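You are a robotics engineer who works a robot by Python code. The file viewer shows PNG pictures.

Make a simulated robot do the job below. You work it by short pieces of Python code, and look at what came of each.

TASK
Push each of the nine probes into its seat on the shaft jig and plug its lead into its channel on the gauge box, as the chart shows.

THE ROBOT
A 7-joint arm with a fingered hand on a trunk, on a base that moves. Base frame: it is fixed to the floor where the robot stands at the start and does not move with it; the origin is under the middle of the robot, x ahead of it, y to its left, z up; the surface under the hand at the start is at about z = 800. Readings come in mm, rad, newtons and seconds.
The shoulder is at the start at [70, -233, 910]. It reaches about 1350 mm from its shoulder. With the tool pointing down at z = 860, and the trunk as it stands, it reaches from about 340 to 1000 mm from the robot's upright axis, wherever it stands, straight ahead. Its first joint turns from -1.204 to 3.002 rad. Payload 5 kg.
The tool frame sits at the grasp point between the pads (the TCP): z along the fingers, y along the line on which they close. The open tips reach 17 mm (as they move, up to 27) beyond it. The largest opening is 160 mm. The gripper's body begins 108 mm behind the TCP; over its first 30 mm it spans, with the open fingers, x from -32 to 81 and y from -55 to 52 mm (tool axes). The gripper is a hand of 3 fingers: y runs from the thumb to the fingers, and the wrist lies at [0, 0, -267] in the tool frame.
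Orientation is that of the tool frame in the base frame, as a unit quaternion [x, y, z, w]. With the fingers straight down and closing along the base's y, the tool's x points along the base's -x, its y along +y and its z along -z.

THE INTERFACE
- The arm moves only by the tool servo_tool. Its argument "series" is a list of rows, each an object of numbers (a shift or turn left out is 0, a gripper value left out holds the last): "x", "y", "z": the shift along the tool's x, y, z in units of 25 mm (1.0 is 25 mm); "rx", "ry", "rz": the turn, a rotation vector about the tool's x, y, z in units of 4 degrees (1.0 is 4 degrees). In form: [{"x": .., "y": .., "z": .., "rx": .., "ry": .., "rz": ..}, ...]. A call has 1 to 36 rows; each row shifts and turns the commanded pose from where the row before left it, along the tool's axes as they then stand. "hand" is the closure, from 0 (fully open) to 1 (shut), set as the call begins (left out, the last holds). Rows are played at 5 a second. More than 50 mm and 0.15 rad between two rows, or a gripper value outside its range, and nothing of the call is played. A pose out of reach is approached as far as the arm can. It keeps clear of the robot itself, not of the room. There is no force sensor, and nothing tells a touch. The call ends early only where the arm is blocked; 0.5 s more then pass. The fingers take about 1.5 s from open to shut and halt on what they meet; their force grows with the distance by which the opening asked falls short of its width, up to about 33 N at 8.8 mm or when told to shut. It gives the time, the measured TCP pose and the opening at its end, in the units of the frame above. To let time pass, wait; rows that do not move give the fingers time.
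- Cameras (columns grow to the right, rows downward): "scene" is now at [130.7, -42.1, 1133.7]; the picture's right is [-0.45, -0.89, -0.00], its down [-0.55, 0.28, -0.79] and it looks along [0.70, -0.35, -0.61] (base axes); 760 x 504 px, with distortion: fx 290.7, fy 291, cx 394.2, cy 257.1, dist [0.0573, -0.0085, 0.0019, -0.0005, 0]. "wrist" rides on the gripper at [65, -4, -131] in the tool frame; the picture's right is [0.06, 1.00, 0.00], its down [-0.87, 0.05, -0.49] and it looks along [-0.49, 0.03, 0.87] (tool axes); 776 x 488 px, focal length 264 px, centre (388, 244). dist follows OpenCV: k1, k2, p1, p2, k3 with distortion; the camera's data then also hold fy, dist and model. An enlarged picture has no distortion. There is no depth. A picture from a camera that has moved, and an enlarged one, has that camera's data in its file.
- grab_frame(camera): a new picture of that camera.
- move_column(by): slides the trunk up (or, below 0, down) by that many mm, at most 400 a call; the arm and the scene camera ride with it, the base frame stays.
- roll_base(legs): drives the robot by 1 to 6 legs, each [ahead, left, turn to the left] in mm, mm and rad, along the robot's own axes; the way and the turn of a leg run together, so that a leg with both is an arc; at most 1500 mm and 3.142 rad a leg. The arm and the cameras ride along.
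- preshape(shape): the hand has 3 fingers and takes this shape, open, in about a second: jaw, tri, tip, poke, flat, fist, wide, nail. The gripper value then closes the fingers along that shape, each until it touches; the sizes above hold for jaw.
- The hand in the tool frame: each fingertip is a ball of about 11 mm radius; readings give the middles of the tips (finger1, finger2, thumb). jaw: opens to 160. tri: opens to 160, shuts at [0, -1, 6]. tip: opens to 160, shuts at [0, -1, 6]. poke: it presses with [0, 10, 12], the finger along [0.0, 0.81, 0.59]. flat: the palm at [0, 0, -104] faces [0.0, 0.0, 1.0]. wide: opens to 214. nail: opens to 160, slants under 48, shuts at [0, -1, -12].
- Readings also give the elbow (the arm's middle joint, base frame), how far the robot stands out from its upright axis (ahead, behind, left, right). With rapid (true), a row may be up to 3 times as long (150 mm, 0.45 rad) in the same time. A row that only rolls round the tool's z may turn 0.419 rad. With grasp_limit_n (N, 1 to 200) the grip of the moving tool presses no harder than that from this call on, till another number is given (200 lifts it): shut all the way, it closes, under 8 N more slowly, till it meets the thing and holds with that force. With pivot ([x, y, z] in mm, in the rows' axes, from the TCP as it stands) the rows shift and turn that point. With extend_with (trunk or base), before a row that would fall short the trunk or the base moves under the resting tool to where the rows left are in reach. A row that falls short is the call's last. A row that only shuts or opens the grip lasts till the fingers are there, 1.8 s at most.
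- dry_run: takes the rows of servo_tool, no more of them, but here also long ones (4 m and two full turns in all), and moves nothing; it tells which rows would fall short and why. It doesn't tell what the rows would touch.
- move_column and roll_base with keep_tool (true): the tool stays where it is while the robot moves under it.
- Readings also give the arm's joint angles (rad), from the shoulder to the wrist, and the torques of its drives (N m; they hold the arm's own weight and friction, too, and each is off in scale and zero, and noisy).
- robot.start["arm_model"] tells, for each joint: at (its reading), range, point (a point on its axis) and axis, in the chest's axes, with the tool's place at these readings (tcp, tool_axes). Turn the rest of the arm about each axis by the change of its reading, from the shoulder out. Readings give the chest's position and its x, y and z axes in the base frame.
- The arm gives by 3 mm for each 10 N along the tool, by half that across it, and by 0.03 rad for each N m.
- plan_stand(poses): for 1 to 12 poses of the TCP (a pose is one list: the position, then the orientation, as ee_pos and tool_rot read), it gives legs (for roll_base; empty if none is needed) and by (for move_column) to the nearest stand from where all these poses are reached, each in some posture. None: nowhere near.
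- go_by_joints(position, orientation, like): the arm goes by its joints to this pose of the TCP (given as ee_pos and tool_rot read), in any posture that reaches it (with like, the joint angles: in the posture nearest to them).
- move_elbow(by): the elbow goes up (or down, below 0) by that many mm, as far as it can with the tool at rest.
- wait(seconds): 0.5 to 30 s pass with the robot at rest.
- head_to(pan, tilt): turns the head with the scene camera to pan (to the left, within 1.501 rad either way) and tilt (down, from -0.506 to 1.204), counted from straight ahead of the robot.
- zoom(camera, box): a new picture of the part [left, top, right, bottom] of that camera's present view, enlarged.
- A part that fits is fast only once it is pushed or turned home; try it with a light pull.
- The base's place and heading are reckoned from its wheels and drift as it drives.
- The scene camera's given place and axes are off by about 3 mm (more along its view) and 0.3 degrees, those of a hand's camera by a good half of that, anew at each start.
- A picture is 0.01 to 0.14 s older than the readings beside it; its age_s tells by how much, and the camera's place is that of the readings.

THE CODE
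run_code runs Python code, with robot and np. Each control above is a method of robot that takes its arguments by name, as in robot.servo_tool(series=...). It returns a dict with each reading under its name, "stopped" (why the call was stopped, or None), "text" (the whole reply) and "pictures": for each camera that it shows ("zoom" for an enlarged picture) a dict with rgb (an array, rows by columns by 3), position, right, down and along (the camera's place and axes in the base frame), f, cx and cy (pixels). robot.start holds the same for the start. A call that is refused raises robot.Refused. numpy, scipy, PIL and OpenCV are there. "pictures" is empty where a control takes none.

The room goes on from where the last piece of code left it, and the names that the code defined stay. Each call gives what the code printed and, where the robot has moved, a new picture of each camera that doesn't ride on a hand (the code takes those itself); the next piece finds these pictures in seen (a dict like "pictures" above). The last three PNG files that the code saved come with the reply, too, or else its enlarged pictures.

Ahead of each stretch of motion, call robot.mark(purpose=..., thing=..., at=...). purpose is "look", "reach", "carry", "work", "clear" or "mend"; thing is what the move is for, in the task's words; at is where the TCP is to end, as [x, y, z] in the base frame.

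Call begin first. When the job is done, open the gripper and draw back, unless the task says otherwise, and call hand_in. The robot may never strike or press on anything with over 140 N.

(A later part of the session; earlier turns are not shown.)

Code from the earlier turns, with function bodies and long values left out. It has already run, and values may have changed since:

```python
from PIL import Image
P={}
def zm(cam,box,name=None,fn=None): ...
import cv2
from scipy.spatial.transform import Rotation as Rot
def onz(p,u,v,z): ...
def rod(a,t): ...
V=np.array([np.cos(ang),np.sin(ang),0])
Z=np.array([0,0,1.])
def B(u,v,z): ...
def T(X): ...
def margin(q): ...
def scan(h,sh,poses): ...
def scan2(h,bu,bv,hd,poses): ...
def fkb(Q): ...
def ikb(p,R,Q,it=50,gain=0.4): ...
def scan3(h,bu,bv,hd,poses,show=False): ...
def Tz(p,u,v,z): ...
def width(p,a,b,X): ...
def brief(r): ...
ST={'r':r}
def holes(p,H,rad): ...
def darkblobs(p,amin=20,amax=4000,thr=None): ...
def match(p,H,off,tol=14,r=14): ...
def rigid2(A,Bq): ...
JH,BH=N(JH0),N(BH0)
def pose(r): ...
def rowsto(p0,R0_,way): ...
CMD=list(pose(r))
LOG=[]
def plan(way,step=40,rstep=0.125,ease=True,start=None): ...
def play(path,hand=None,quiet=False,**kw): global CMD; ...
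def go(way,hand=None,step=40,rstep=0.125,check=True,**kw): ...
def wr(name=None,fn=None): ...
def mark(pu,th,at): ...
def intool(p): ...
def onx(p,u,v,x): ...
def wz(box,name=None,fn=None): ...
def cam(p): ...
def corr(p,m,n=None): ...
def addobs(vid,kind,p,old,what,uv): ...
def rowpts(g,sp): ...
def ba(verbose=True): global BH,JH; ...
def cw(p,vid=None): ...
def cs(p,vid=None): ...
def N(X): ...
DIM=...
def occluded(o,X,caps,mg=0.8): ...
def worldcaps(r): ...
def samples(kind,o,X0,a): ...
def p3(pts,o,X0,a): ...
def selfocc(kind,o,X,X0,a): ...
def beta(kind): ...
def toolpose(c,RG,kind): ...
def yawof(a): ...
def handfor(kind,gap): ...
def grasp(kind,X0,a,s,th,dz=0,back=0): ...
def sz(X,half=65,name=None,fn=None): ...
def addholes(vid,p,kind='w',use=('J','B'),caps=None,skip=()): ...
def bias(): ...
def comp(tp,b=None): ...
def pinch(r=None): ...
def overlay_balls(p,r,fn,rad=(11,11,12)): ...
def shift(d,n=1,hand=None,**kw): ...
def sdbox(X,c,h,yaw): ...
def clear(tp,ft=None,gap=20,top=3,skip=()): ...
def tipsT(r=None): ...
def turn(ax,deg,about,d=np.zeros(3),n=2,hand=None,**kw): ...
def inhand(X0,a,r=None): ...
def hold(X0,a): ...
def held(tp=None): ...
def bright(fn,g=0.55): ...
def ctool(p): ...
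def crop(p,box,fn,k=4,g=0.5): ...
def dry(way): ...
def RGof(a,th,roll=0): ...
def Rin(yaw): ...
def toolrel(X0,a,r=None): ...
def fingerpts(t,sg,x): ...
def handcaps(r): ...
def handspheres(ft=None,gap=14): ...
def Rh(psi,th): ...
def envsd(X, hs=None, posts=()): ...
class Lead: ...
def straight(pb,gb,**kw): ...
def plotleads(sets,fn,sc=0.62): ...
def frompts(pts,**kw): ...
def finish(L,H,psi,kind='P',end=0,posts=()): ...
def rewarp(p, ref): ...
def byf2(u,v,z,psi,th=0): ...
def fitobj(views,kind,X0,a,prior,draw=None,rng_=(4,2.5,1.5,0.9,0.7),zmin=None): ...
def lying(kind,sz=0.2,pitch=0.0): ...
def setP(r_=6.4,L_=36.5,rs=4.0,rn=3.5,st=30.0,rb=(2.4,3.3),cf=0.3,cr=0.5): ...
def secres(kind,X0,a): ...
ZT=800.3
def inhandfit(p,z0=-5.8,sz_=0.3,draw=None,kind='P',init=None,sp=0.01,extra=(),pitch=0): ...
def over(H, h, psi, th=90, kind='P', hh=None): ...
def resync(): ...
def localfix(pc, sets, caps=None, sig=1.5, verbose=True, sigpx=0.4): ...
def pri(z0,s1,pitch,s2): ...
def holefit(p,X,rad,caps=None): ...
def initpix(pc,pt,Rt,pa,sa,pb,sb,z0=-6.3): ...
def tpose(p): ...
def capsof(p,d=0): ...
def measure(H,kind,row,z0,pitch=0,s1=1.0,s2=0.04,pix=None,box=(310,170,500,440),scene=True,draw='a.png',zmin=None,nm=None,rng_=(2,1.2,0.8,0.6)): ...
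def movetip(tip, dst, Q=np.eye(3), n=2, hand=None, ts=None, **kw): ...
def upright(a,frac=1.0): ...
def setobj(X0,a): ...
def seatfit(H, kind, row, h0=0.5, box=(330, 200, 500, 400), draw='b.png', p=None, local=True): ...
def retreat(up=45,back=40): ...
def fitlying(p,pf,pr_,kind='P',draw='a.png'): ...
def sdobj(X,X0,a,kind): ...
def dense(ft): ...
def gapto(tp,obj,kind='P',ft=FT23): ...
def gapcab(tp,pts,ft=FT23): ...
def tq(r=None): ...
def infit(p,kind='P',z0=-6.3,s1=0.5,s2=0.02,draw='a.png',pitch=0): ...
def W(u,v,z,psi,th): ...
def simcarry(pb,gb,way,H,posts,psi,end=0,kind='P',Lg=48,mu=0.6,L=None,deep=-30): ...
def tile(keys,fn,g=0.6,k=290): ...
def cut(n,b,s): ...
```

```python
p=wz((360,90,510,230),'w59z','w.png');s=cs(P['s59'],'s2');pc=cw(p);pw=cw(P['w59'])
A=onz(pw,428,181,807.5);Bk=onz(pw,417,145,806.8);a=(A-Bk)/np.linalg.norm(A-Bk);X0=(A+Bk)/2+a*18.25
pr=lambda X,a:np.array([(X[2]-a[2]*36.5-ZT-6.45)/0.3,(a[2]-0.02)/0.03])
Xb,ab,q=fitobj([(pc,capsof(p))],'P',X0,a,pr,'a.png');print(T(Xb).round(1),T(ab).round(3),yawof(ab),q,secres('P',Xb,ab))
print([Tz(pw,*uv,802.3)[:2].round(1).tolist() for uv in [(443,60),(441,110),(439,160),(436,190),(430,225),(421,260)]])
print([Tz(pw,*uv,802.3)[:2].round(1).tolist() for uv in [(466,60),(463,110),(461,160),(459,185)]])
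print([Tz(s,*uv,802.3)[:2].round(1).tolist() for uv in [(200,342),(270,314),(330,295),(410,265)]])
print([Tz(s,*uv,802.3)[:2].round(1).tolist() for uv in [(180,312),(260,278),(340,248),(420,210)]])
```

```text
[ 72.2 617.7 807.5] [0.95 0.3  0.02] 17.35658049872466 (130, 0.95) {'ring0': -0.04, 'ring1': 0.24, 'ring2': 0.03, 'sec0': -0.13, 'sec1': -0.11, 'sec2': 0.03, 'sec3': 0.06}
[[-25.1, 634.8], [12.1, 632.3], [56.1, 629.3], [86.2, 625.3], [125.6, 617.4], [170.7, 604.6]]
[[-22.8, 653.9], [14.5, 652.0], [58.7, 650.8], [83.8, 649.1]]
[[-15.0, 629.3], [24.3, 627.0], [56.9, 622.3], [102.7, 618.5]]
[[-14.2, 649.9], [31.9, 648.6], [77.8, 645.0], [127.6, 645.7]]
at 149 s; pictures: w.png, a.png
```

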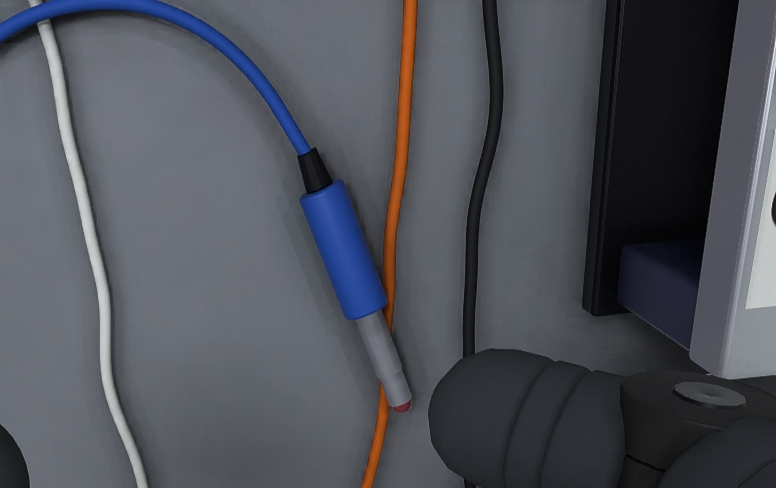

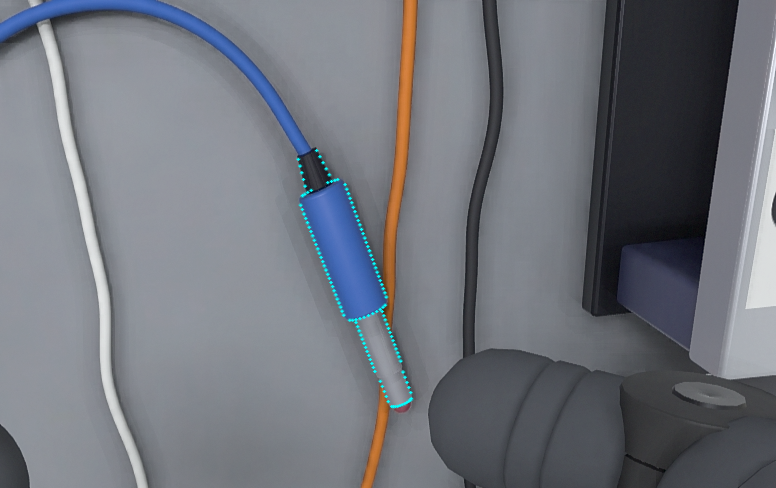

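```python
def fingerpts(t,sg,x):
    y=abs(t[1])
    if t[2]<-5: d=np.array([x,sg*(y+24),t[2]-10]);m=np.array([x,sg*((52 if sg>0 else 58)+(y-23)*0.45),-62]);b=np.array([x,sg*33,-110])
    else: d=np.array([x,sg*(y+15),-16]);m=np.array([x,sg*((52 if sg>0 else 57)+(y-25.5)*0.4),-56]);b=np.array([x,sg*35,-110])
    return d,m,b
def FTJ(o): return [[15,11+o/2,6],[-15,11+o/2,6],[0,-12-o/2,5.2]]
print([Tz(pw,*uv,802.3)[:2].round(1).tolist() for uv in [(338,110),(347,150),(355,200)]], Tz(s,361,289,807.4).round(1), Tz(s,400,254,808).round(1), T(Xb+ab*30).round(1))
r=robot.preshape(shape='jaw');ST['r']=r;print(r['fingertips'],r['clock'])
C=Xb-ab*18.25;C[2]=0;R_=Rh(13,0);yv=R_[:,1]
b0=(B(-1.0,0.5,0.5)-B(0,0,0),np.eye(3))
w1=(C+Z*880-yv*4,R_);w2=(C+Z*845,R_)
print(clear(w2,FTJ(20)),clear((C+Z*880,R_),FTJ(70)))
mark('mend','fallen blue probe',C+Z*817-yv*20)
r=go([comp((B(57,590,915),Rh(0,0)),b0),comp(w1,b0),comp(w2,b0)],hand=1-20/160,step=14);print(r['fingertips'],tq())
p=wz((290,130,520,330),'w60z','w.png')
Xb,ab,q=fitobj([(cw(p),capsof(p))],'P',Xb,ab,pr,'a.png');print(T(Xb).round(1),T(ab).round(3),yawof(ab),q,secres('P',Xb,ab))
```

```text
[[0.9, 539.9], [35.8, 541.2], [86.6, 539.7]] [ 70.  614.9 807.4] [ 99.2 623.5 808. ] [100.8 626.7 808.1]
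[[15.3, 87.3, 6.7], [-15.4, 87.0, 6.8], [0.3, -89.7, 5.9]] 149.4
[(13.4, 'jig', 'f2m'), (27.7, 'table', 'f1tip'), (36.7, 'box', 'f2k1')] [(6.0, 'jig', 'f2d'), (36.9, 'box', 'f2tip'), (62.7, 'table', 'f1tip')]
t 151.9 T [ 53.8 613.5 843.6] err [-2.   1.8 -0.9] erot [ 0.21  0.15 -0.32] open 24.5 q [1.01, 1.1, -1.43, 1.75, -1.25, -0.3, 1.92] trunk 60.0
[[15.2, 17.8, 5.9], [-14.4, 18.2, 6.0], [0.1, -25.4, 3.9]] [29.47 18.25 16.91  2.99  0.1   0.17 -0.36]
[ 70.3 614.9 807.4] [0.95 0.3  0.02] 17.424171949707418 (129, 0.99) {'ring0': 0.08, 'ring1': -0.09, 'ring2': -0.01, 'sec0': -0.1, 'sec1': -0.07, 'sec2': -0.01, 'sec3': 0.04}
at 152 s; pictures: scene, w.png, a.png
```

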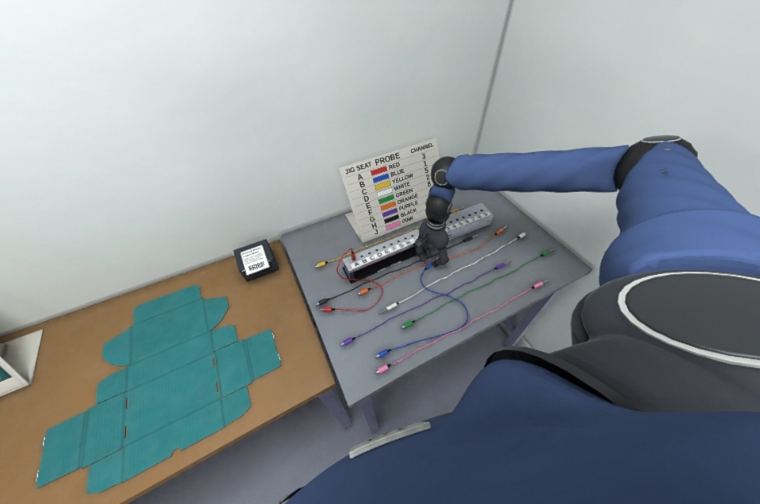

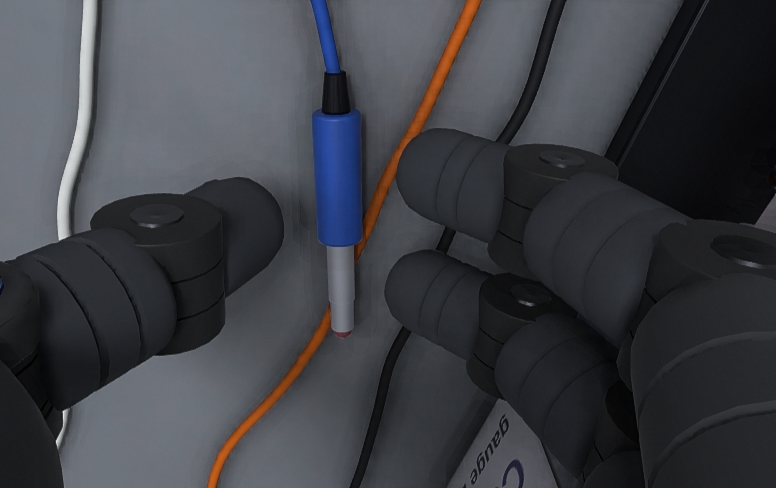

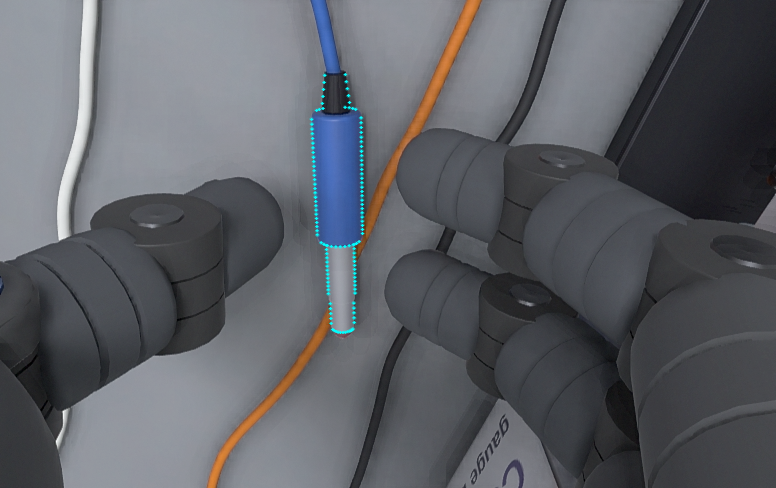

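```python
C=Xb-ab*18.25;C[2]=0;R_=Rh(15,0);yv=R_[:,1]
pt,Rt=tpose(p);dcam=pt-pose(ST['r'])[0];print('cam-read',T(dcam).round(1))
b=bias()
way=[(C+Z*830,R_),(C+Z*823.3-yv*3,R_),(C+Z*822.8-yv*14,R_),(C+Z*822-yv*21,R_),(C+Z*819.5-yv*22,R_)]
r=play(plan([comp(w,b) for w in way],step=6,ease=False));print(r['fingertips'],tq(),tipsT())
p=wz((290,130,520,330),'w61z','w.png')
```

```text
cam-read [ 0.3 -2.3  0.1]
t 153.9 T [ 57.9 587.1 819.8] err [-2.7  0.6 -0.6] erot [ 0.11  0.2  -0.36] open 19.9 q [0.97, 1.12, -1.44, 1.77, -1.21, -0.33, 1.87] trunk 60.0
[[15.2, 19.8, 6.8], [-15.0, 21.0, 6.0], [-0.5, -22.3, 4.8]] [27.93 19.29 16.58  2.91 -0.02  0.35 -0.32] [[38.1, 602.3, 813.0], [67.0, 611.2, 813.7], [64.2, 565.6, 815.0]]
at 154 s; pictures: scene, w.png
```

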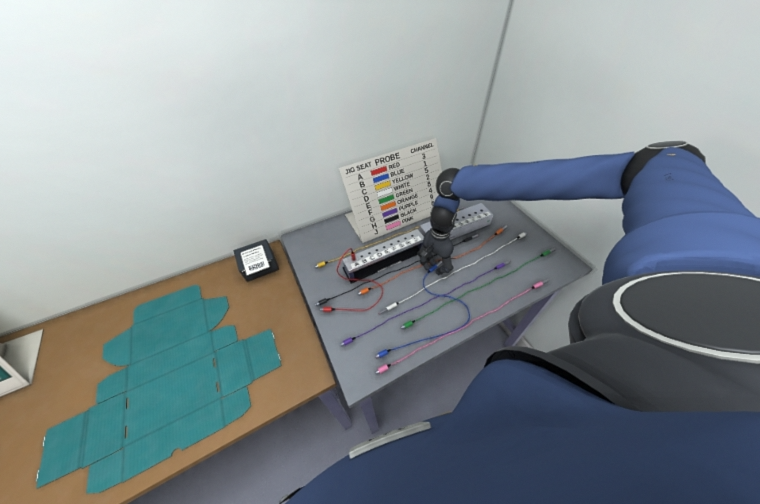

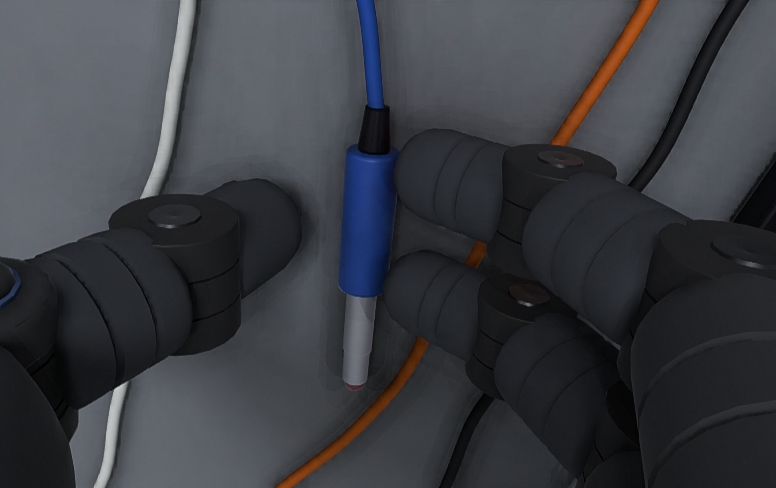

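```python
Xb,ab=fitlying(p,(364,290),(372,152));pt,Rt=tpose(p);c=Rt.T@(Xb-ab*18.25-pt);print('centre in tool',c.round(2),(Rt.T@ab).round(3),T(pt).round(1))
print([(Rt.T@(onz(cw(p),*uv,802.3)-pt)).round(1).tolist() for uv in[(560,140),(476,252),(420,348)]])
R_=CMD[1]
r=shift(R_[:,0]*c[0]+R_[:,1]*2.5-Z*2.2,1);print(r['fingertips'],tq(),tipsT())
r=shift(-Z*2.0,1);print(r['fingertips'],tq(),tipsT())
p=wz((290,130,520,330),'w62z','w.png');print(T(tpose(p)[0]).round(1))
```

```text
front [ 74.5 598.1 806.8] centre [ 56.8 593.4 806.8] yaw 14.9 (105, 0.94) {'ring0': -0.01, 'ring1': -0.31, 'ring2': 0.09, 'sec0': -0.06, 'sec1': -0.06, 'sec2': 0.0, 'sec3': 0.08}
centre in tool [-1.17  6.08 14.49] [-1. -0. -0.] [ 57.3 587.3 821.3]
[[20.6, 50.3, 18.9], [-10.2, 35.1, 18.9], [-41.4, 24.1, 18.8]]
t 154.6 T [ 57.8 590.4 818.7] err [-3.3  1.3  0.5] erot [-0.09  0.3  -0.36] open 20.4 q [0.97, 1.12, -1.44, 1.76, -1.21, -0.32, 1.87] trunk 60.0
[[15.2, 19.8, 6.8], [-15.2, 19.6, 6.5], [-0.5, -22.3, 4.8]] [27.99 19.27 15.97  1.88  0.15  0.1  -0.28] [[38.0, 605.6, 811.9], [67.4, 613.2, 812.1], [64.0, 569.0, 814.0]]
t 155.0 T [ 57.6 590.8 818.6] err [-3.4  1.6  2.4] erot [-0.25  0.26 -0.2 ] open 20.8 q [0.97, 1.11, -1.44, 1.75, -1.21, -0.32, 1.87] trunk 60.0
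[[15.2, 19.8, 6.8], [-15.2, 19.6, 6.5], [-0.5, -22.3, 4.8]] [25.11 16.67 14.38  1.83  0.83  0.11 -0.32] [[37.8, 605.9, 811.7], [67.2, 613.6, 811.9], [63.9, 569.4, 814.0]]
[ 57.6 589.9 818.5]
at 155 s; pictures: scene, a.png, w.png
```

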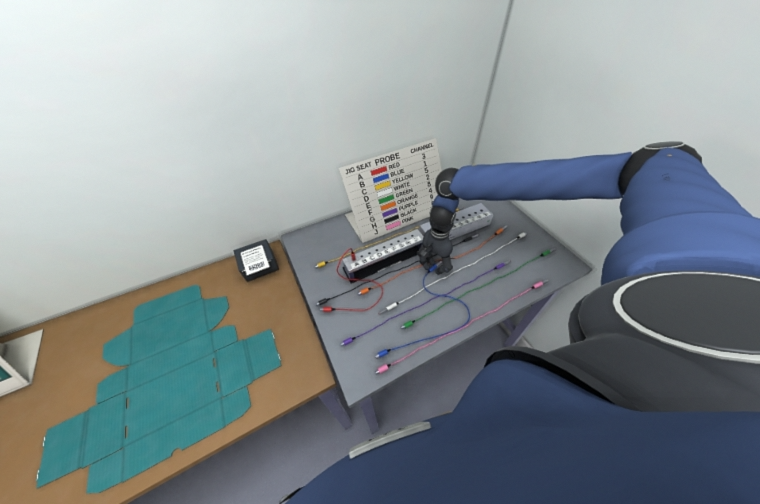

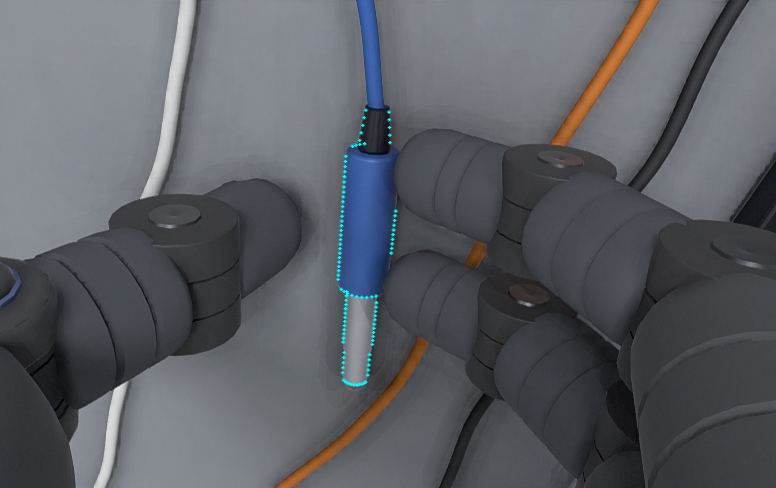

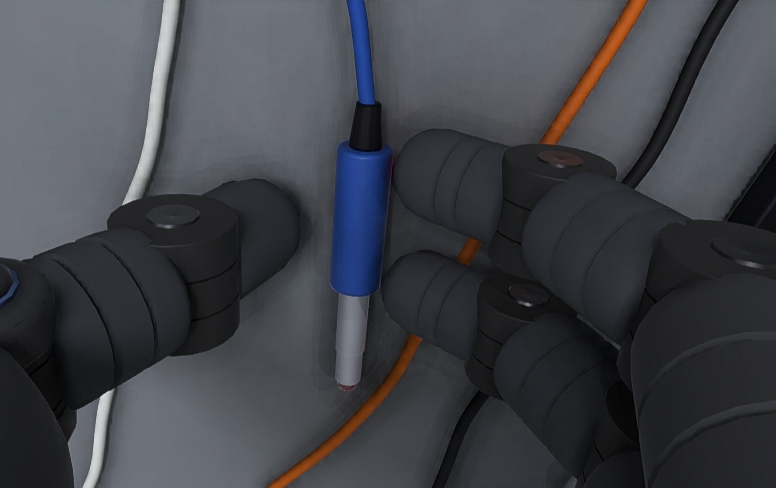

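```python
p0,R_=CMD;piv=p0+R_@np.array([0,20,6.5])
r=turn(R_[:,0],-4,piv,d=Z*0.5,n=1);print(r['fingertips'],tq(),tipsT())
r=play([tuple(CMD)]*2,hand=1.0,grasp_limit_n=5);print(r['fingertips'],tq(),tipsT())
p=wz((290,130,520,330),'w63z','w.png')
Xb,ab,q=fitobj([(cw(p),capsof(p))],'P',Xb-V*2,ab,lying('P',sz=0.3),'a.png');pt,Rt=tpose(p);print('centre in tool',(Rt.T@(Xb-ab*18.25-pt)).round(2),(Rt.T@ab).round(3), T(pt).round(1),q,secres('P',Xb,ab))
```

```text
t 155.6 T [ 58.6 589.6 817.9] err [-2.6  0.8  2.6] erot [-0.52 -0.33 -0.21] open 21.5 q [0.95, 1.15, -1.43, 1.79, -1.13, -0.35, 1.84] trunk 60.0
[[15.2, 19.8, 6.8], [-15.2, 19.6, 6.5], [0.5, -22.1, 3.5]] [24.31 17.02 13.9   0.15  1.38 -0.52 -0.26] [[38.7, 605.1, 812.1], [68.1, 612.8, 812.6], [63.9, 568.3, 813.2]]
t 157.0 T [ 58.9 589.  819.2] err [-2.3  0.3  3.9] erot [-0.31  0.07 -0.2 ] open 8.0 q [0.94, 1.15, -1.43, 1.79, -1.13, -0.35, 1.84] trunk 60.0
[[15.8, 12.6, 6.3], [-14.8, 11.9, 5.7], [0.3, -17.0, 3.9]] [22.98 18.76 13.14  1.83  1.34 -0.31 -0.3 ] [[40.3, 597.4, 813.7], [70.0, 604.7, 814.2], [63.0, 572.8, 814.3]]
centre in tool [-0.78  0.04 12.24] [-0.99  0.1   0.01] [ 58.4 589.4 819. ] (77, 0.66) {'ring0': -0.66, 'ring1': 0.05, 'ring2': 0.25, 'sec0': -0.23, 'sec1': 0.14, 'sec3': -0.1}
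at 157 s; pictures: scene, w.png, a.png
```

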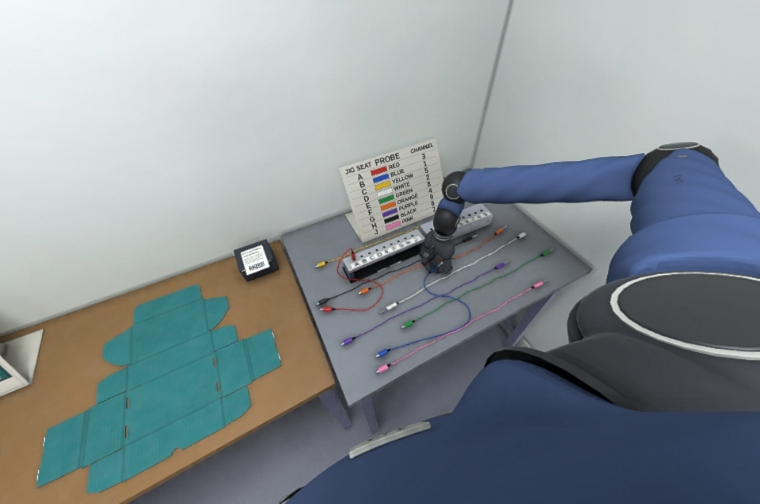

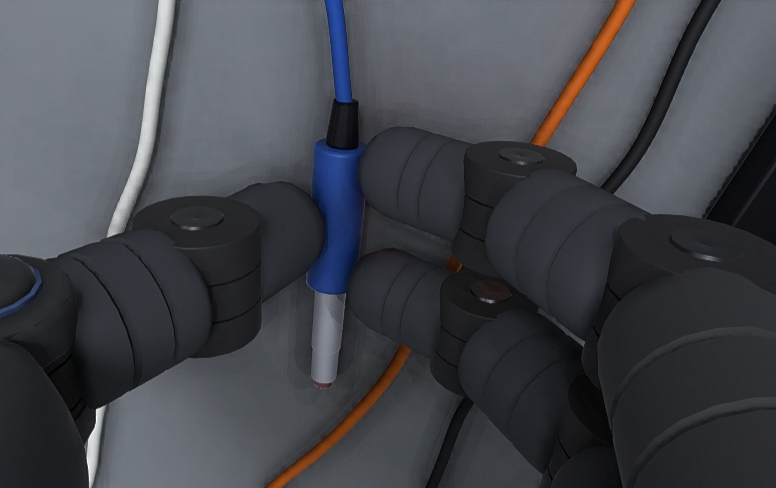

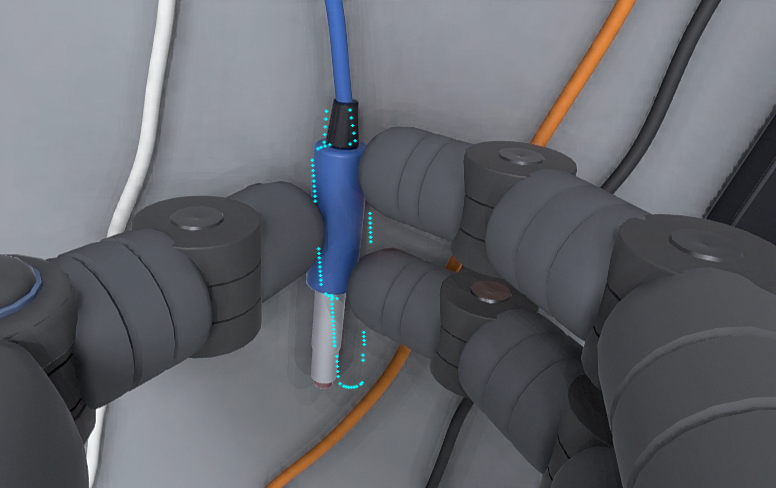

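```python
def fitheld(p,X0,a,kind='P',prior=None,draw='a.png'):
    X0,a,q=fitobj([(cw(p),capsof(p))],kind,X0,a,prior or lying(kind,sz=0.3),draw);pt,Rt=tpose(p);L=DIM[kind]['L']
    print('centre in tool',(Rt.T@(X0-a*L/2-pt)).round(2),(Rt.T@a).round(3),'tcp',T(pt).round(1),q,secres(kind,X0,a));ST['h']=(Rt.T@(X0-pt),Rt.T@a);return X0,a
Xb,ab=fitlying(p,(331,288),(340,145));Xb,ab=fitheld(p,Xb,ab)
r=play([tuple(CMD)]*3,hand=1.0,grasp_limit_n=1.5);print(r['fingertips'],tq(),tipsT())
p=wz((290,130,520,330),'w64z','w.png');Xb,ab=fitheld(p,Xb,ab)
```

```text
front [ 75.8 592.6 806.7] centre [ 58.1 588.3 806.7] yaw 13.8 (83, 0.92) {'ring0': 0.07, 'ring2': -0.05, 'sec0': -0.21, 'sec1': -0.03, 'sec2': -0.0, 'sec3': 0.07}
centre in tool [ 0.64 -1.71 12.15] [-1.   -0.02 -0.  ] tcp [ 58.4 589.4 819. ] (83, 0.92) {'ring0': 0.07, 'ring2': -0.04, 'sec0': -0.21, 'sec1': -0.03, 'sec2': -0.0, 'sec3': 0.07}
t 157.7 T [ 58.9 589.2 819.2] err [-2.3  0.4  3.9] erot [-0.2   0.02 -0.29] open 8.9 q [0.94, 1.15, -1.43, 1.79, -1.13, -0.35, 1.84] trunk 60.0
[[15.8, 12.6, 6.3], [-14.8, 11.9, 5.7], [0.3, -17.0, 3.9]] [22.21 18.31 13.1   1.31  0.99 -0.24 -0.21] [[40.2, 597.6, 813.7], [70.0, 604.9, 814.3], [62.9, 573.0, 814.2]]
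centre in tool [ 0.73 -1.5  12.08] [-1.   -0.02 -0.  ] tcp [ 58.4 589.5 818.9] (82, 0.93) {'ring0': 0.07, 'ring2': -0.04, 'sec0': -0.18, 'sec1': -0.02, 'sec2': 0.03, 'sec3': 0.06}
at 158 s; pictures: scene, w.png, a.png
```

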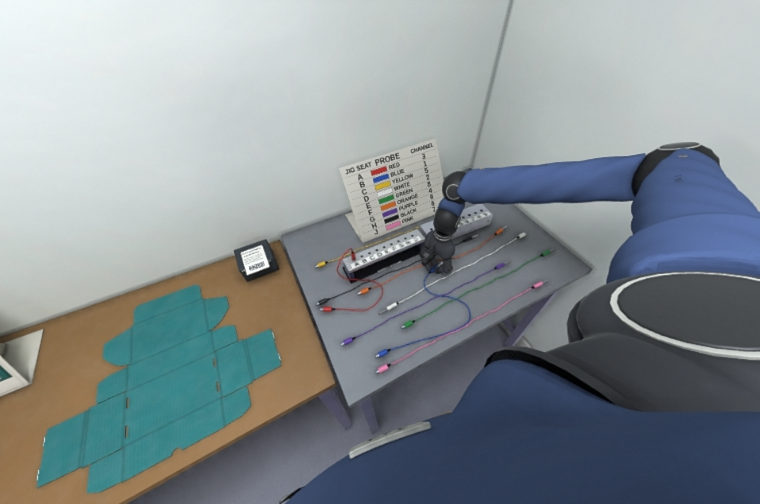

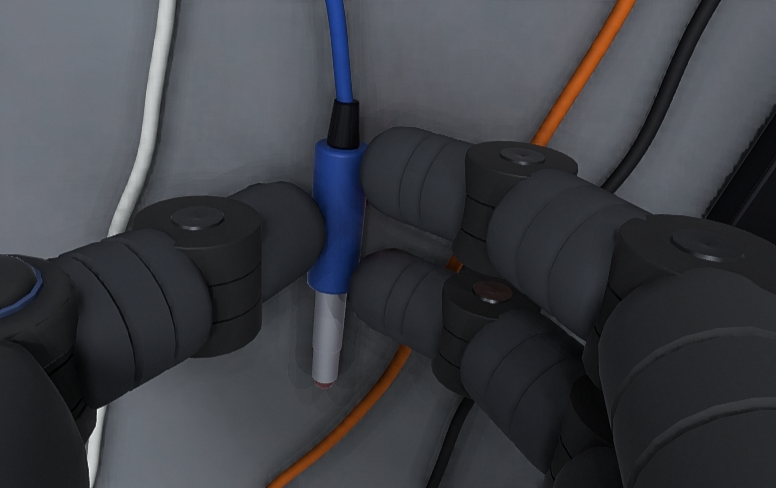

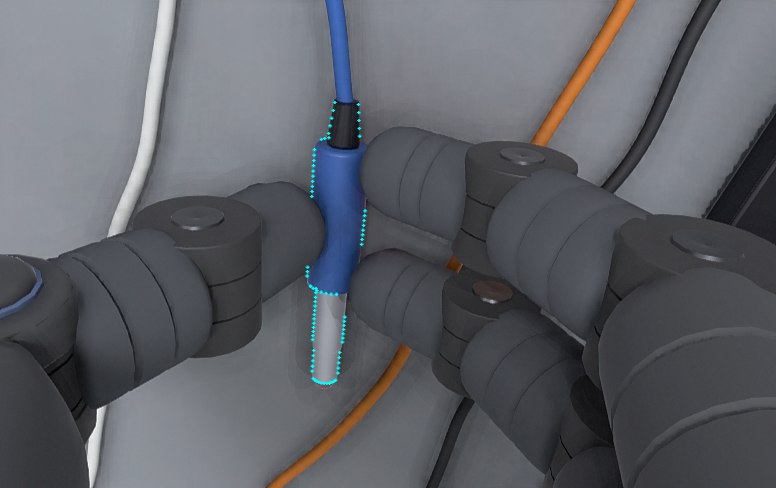

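```python
def big(p,b,k=6,g=0.5):
    im=p['rgb'][b[1]:b[3],b[0]:b[2]];return cv2.resize(np.clip((im/255.)**g*330,0,255).astype(np.uint8),None,fx=k,fy=k,interpolation=cv2.INTER_CUBIC)
Image.fromarray(np.hstack([big(P['w51z'],(270,160,520,400),3),big(P['w56z'],(240,130,490,370),3)])).save('a.png')
Image.fromarray(np.hstack([big(P['w28z'],(250,110,520,460),3),big(P['w30z'],(250,110,520,460),3)])).save('b.png')
```

```text
at 158 s; pictures: a.png, b.png
```

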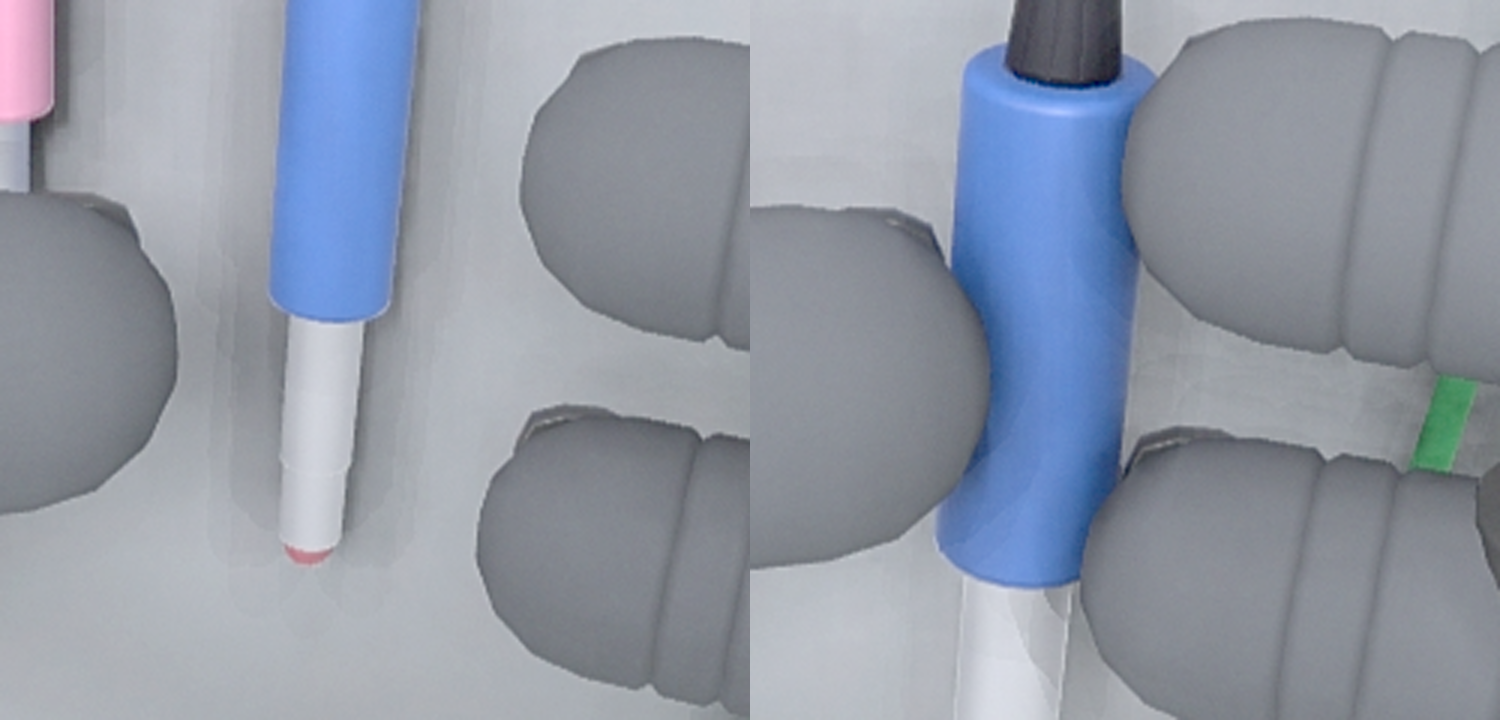

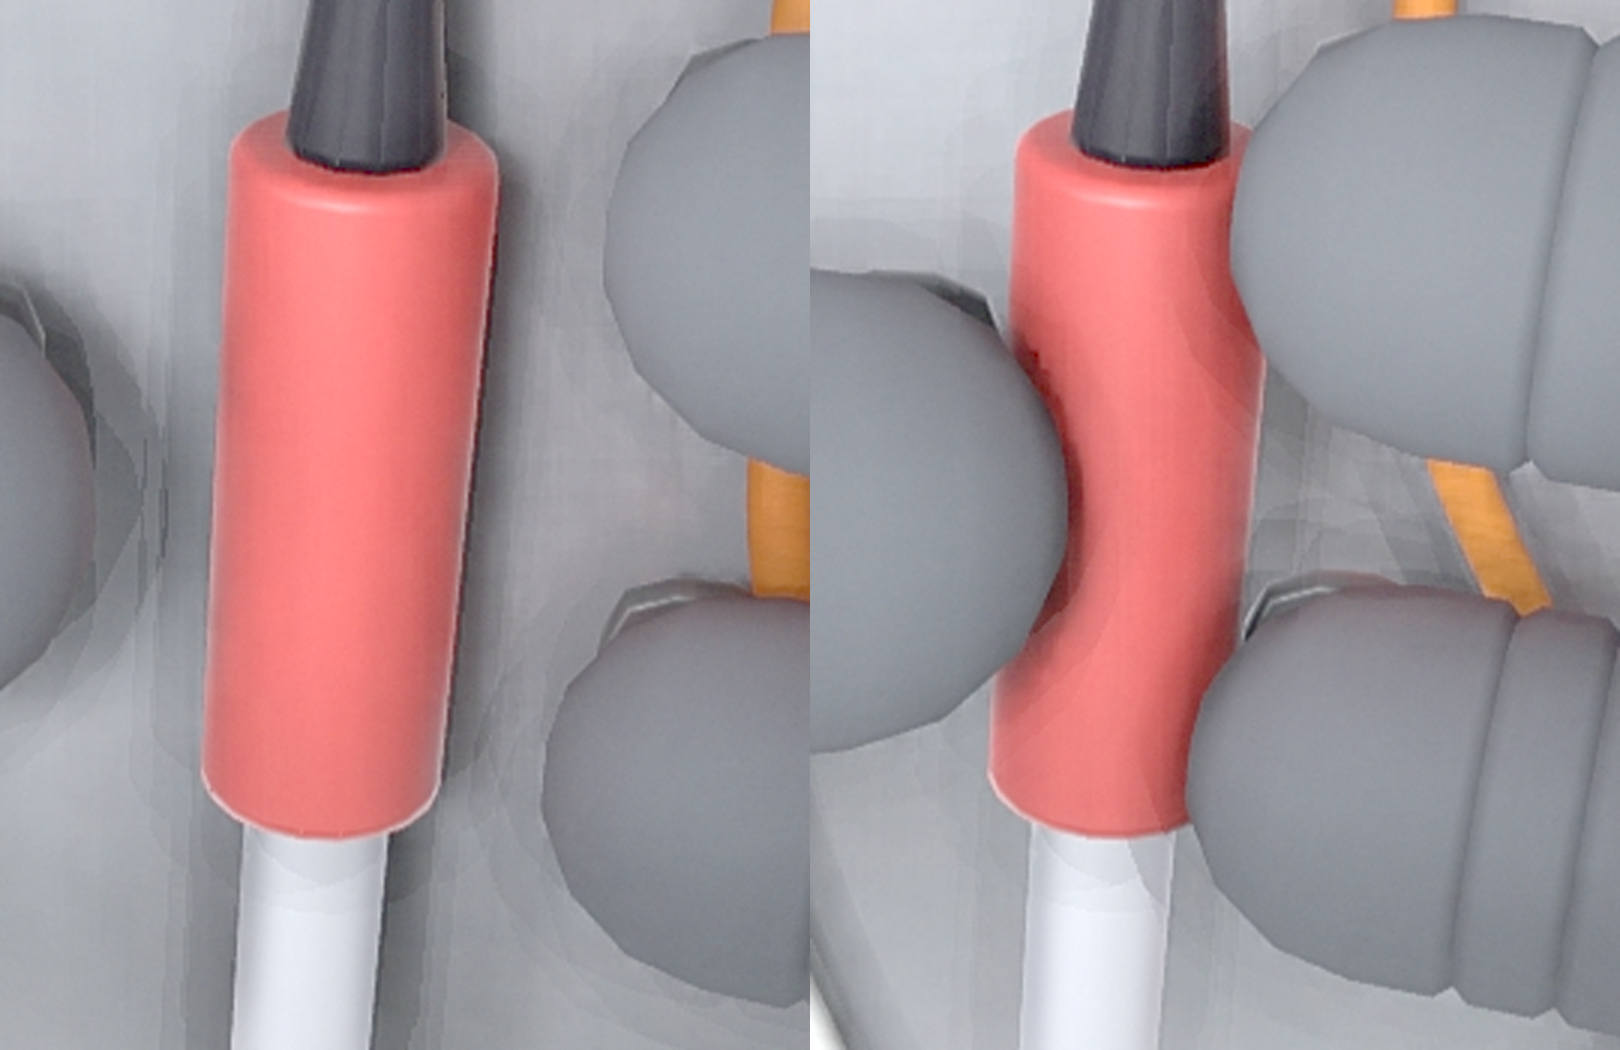

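```python
for k in ['w45z','w46z','w47z','w48z','w49z','w50b']:
    p=P[k];r_=p['r']
    wl,dw=localfix(cw(p),[(JH[1:5],4.4)],capsof(p),sig=2,verbose=False);pt,Rt=tpose(p);pt=pt+dw
    a=Rt.T@Z;o=Rt.T@(JH[0]-pt);out=[]
    for t in r_['fingertips']:
        t=np.array(t);s=(t-o)@a;d=t-o-a*s;out.append((round(float(s),1),d[1:].round(1).tolist(),round(float(np.linalg.norm(d)),1)))
    print(k,r_['clock'],r_['opening'],'dw',T(dw).round(1),out)
tile(['w47z','w48z','w49z','w50b'],'a.png')
```

```text
w45z 117.4 9.1 dw [0.2 1.1 1.2] [(47.5, [14.4, -2.0], 14.8), (16.6, [13.7, -1.4], 14.0), (26.1, [-16.1, -2.9], 16.7)]
no holes
w46z 118.7 8.5 dw [0. 0. 0.] [(45.1, [13.9, -2.5], 14.4), (14.5, [13.7, -0.4], 13.9), (23.7, [-16.6, -3.5], 17.2)]
w47z 120.2 5.5 dw [-0.8 -0.3  0.1] [(41.5, [13.9, -3.5], 14.5), (10.4, [11.5, -2.5], 12.0), (20.6, [-15.0, -3.8], 15.7)]
w48z 121.7 20.1 dw [-0.2 -0.4  0.3] [(61.3, [17.9, -1.0], 18.2), (32.2, [23.9, 1.2], 24.4), (38.3, [-20.3, -0.3], 20.7)]
w49z 124.0 6.6 dw [-0.4  0.5  0.8] [(44.4, [11.9, 0.4], 12.1), (15.8, [13.7, 1.7], 14.1), (25.2, [-15.2, -0.9], 15.5)]
no holes
w50b 125.3 5.7 dw [0. 0. 0.] [(40.4, [11.1, -1.4], 11.4), (9.9, [14.2, -0.5], 14.5), (19.8, [-13.8, -2.6], 14.3)]
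at 158 s; pictures: a.png
```

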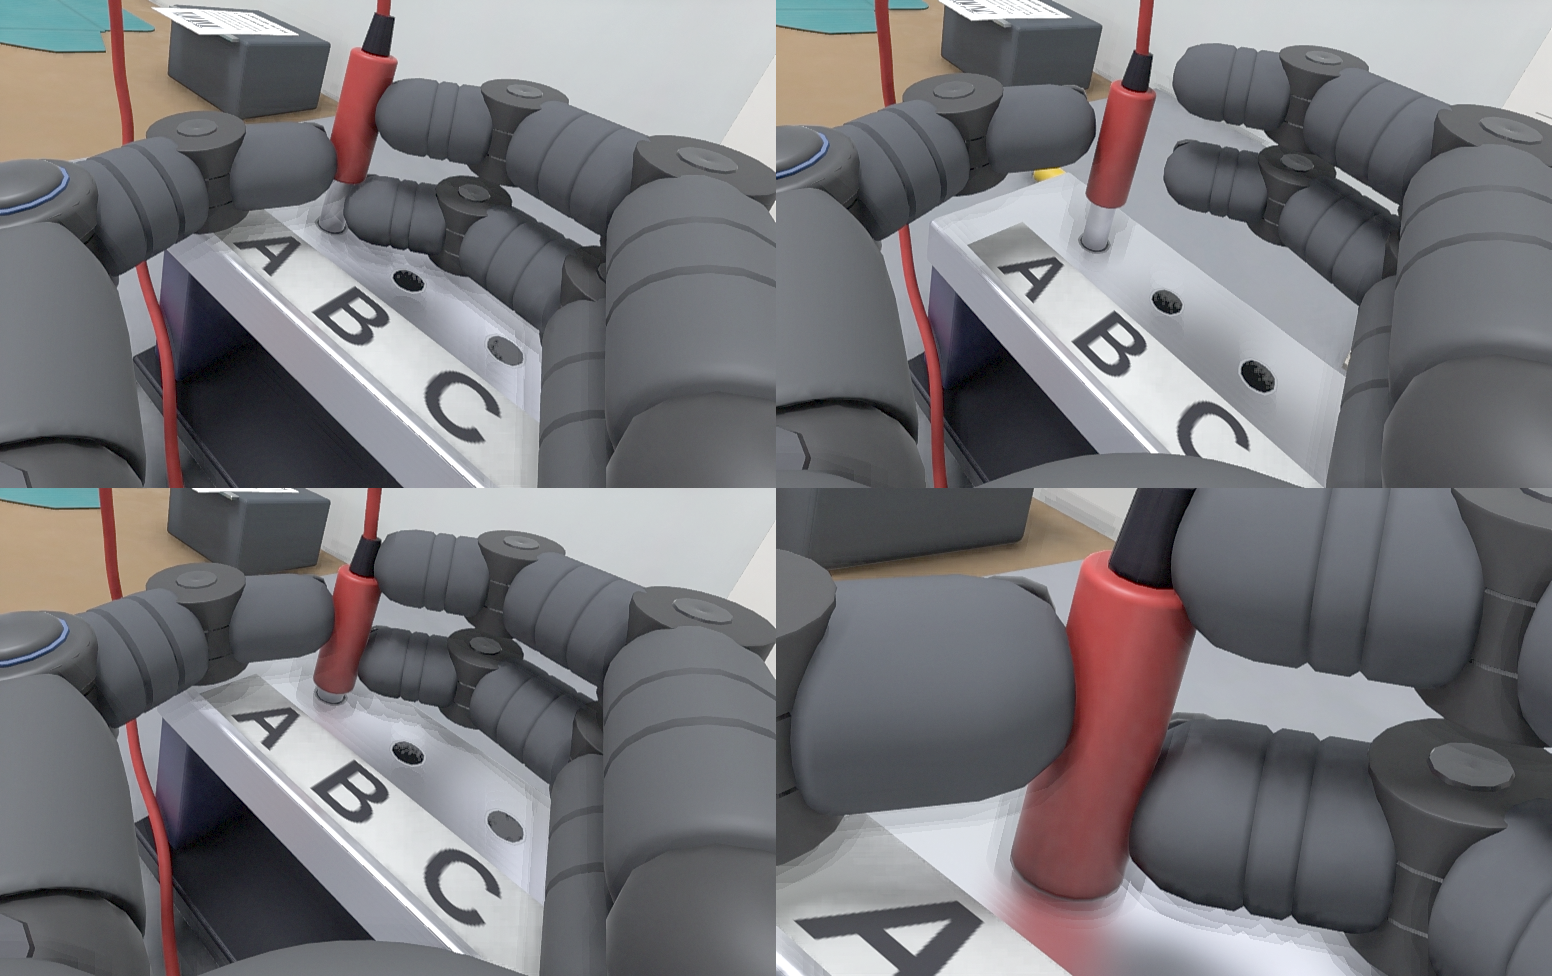

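```python
p0,R_=CMD;C=Xb-ab*18.25;C[2]=0;Rg=Rh(15,0)
mark('mend','fallen blue probe',C+Z*800.3)
r=play([(p0+Z*3,R_),(p0+Z*5,R_),(p0+Z*20-V*6,Rg),(p0+Z*34-V*18,Rg)],hand=1-24/160,grasp_limit_n=200)
r=robot.preshape(shape='nail');ST['r']=r;print(r['fingertips'],r['clock'])
p0=CMD[0];b=bias()
w2=comp((C+Z*822,Rg),b)
r=play([(p0,Rg),(p0,Rg),(p0,Rg),(p0+V*3-Z*2,Rg),(p0+V*9-Z*7,Rg),((p0+V*9-Z*7+w2[0])/2+V*3,w2[1]),w2],hand=1-23/160);print(r['fingertips'],tq())
p=wz((290,130,520,330),'w65z','w.png');Xb,ab=fitheld(p,Xb,ab)
```

```text
t 159.1 T [ 60.3 571.9 847.8] err [-0.8  1.1 -1.5] erot [ 0.    0.26 -0.13] open 22.5 q [1.0, 1.16, -1.44, 1.84, -1.23, -0.32, 1.91] trunk 60.0
[[14.8, 88.9, 6.9], [-15.1, 89.0, 7.4], [-0.6, -89.1, 6.3]] 160.0
t 164.3 T [ 58.1 589.  823.9] err [-0.8  1.6  0.5] erot [-0.04  0.41 -0.26] open 22.2 q [0.98, 1.12, -1.44, 1.77, -1.21, -0.32, 1.88] trunk 60.0
[[15.1, 22.0, -10.5], [-15.2, 22.0, -12.0], [0.2, -24.4, -13.6]] [27.64 19.64 15.94  2.63  0.11  0.12 -0.2 ]
centre in tool [-1.31 -0.23 16.6 ] [-1.   -0.02 -0.  ] tcp [ 56.8 587.9 823.3] (128, 0.98) {'ring0': 0.04, 'ring1': 0.15, 'ring2': -0.15, 'sec0': -0.11, 'sec1': -0.09, 'sec2': -0.06, 'sec3': 0.01}
at 164 s; pictures: scene, w.png, a.png
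```

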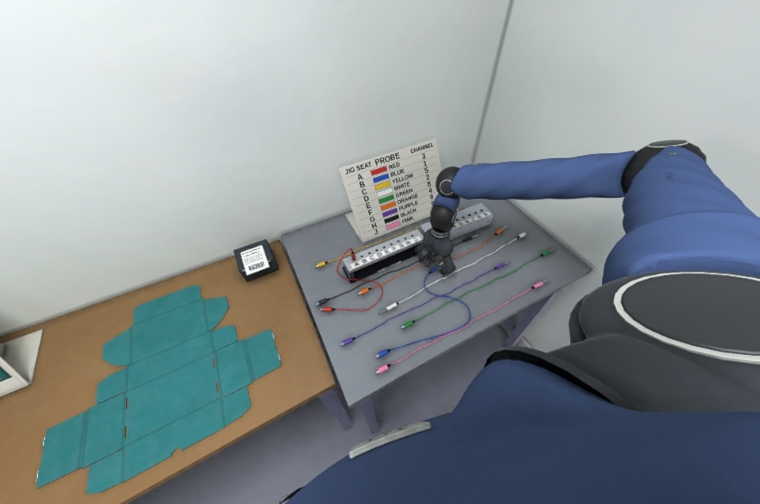

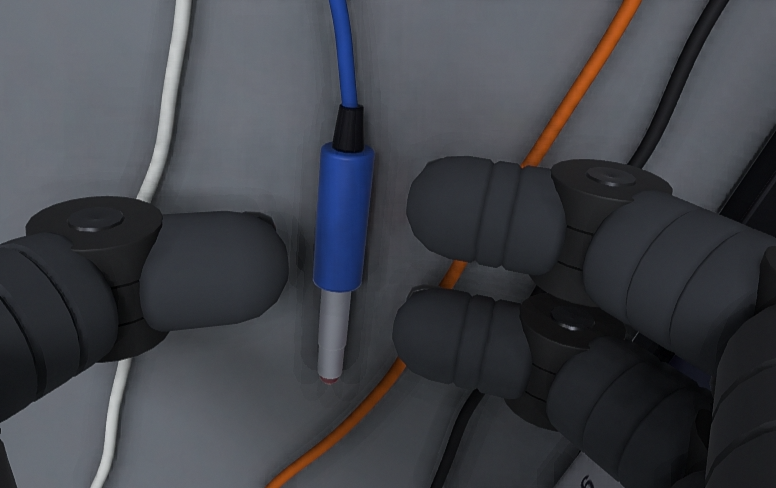

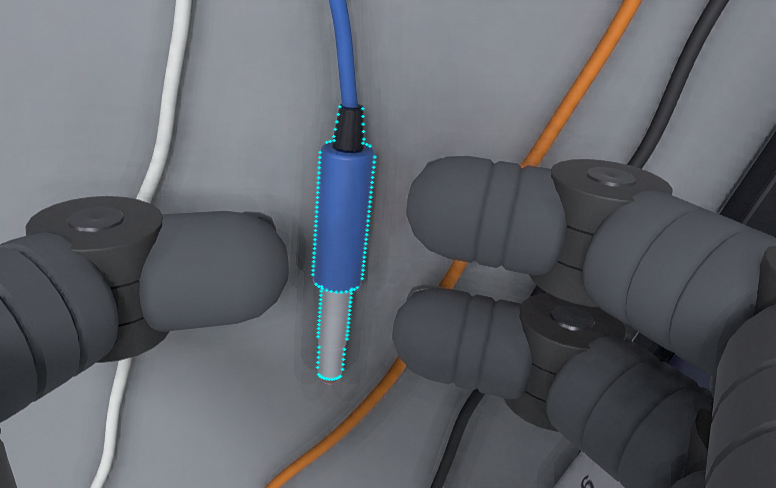

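```python
p0,R_=CMD;pt,Rt=tpose(p);R2=R_@rod(np.array([1.,0,0]),np.radians(-2))
d=-R_[:,0]*1.1+R_[:,1]*0.5;d[2]=799.3-823.6
r=play([(p0+d*t,Rot.from_matrix(R_).as_matrix()@rod(np.array([1.,0,0]),np.radians(-2)*min(1,t*1.5))) for t in(0.35,0.7,0.9,1.0)]);print(r['fingertips'],tq(),tipsT())
p=wz((310,140,500,330),'w66z');Xb,ab=fitheld(p,Xb,ab,draw=None)
r=play([tuple(CMD)]*2,hand=1.0,grasp_limit_n=15);print(r['fingertips'],tq(),tipsT())
p=wz((310,140,500,330),'w67z');Xb,ab=fitheld(p,Xb,ab,draw=None)
r=shift(Z*8,1);print(r['fingertips'],tq(),tipsT())
p=wz((310,140,500,330),'w68z')
tile(['w66z','w67z','w68z'],'a.png')
```

```text
t 165.4 T [ 56.6 589.2 799.9] err [-3.1  0.9  0.8] erot [ 0.08  0.37 -0.26] open 22.3 q [0.94, 1.12, -1.44, 1.76, -1.13, -0.35, 1.84] trunk 60.0
[[15.1, 22.0, -10.5], [-15.2, 22.0, -12.0], [0.0, -22.8, -13.1]] [26.39 20.65 15.4   2.82  0.13  0.06 -0.3 ] [[36.5, 606.2, 811.2], [65.8, 613.9, 812.7], [62.6, 566.7, 812.2]]
centre in tool [-1.36  0.09 -7.56] [-1.   -0.02 -0.  ] tcp [ 55.7 589.3 799.1] (126, 0.99) {'ring0': -0.03, 'ring1': 0.05, 'ring2': -0.04, 'sec0': -0.07, 'sec1': -0.01, 'sec2': 0.03, 'sec3': 0.04}
t 167.1 T [ 56.8 589.1 799.4] err [-3.   0.9  0.3] erot [ 0.08  0.37 -0.26] open 6.9 q [0.94, 1.12, -1.44, 1.76, -1.13, -0.35, 1.84] trunk 60.0
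[[15.0, 13.0, -11.7], [-15.1, 12.4, -12.0], [1.0, -15.9, -13.9]] [27.08 20.91 16.14  3.63  0.16  0.22 -0.24] [[39.1, 597.4, 811.6], [68.3, 604.5, 811.8], [60.0, 573.0, 812.7]]
centre in tool [-1.28 -0.93 -8.19] [-1.  0. -0.] tcp [ 56.  589.3 798.6] (79, 0.97) {'ring0': 0.03, 'ring2': 0.08, 'sec0': -0.03, 'sec1': -0.0, 'sec2': 0.02, 'sec3': 0.07}
t 167.8 T [ 58.6 589.3 807.7] err [-1.2  1.1  0.6] erot [ 0.13  0.22 -0.34] open 5.6 q [0.94, 1.13, -1.44, 1.77, -1.14, -0.35, 1.85] trunk 60.0
[[15.0, 13.0, -11.7], [-14.3, 12.7, -10.3], [1.0, -15.9, -13.9]] [27.3  20.34 16.43  3.66  0.23  0.22 -0.22] [[40.9, 597.6, 819.9], [69.3, 604.9, 818.5], [61.8, 573.2, 821.0]]
at 168 s; pictures: scene, a.png
```

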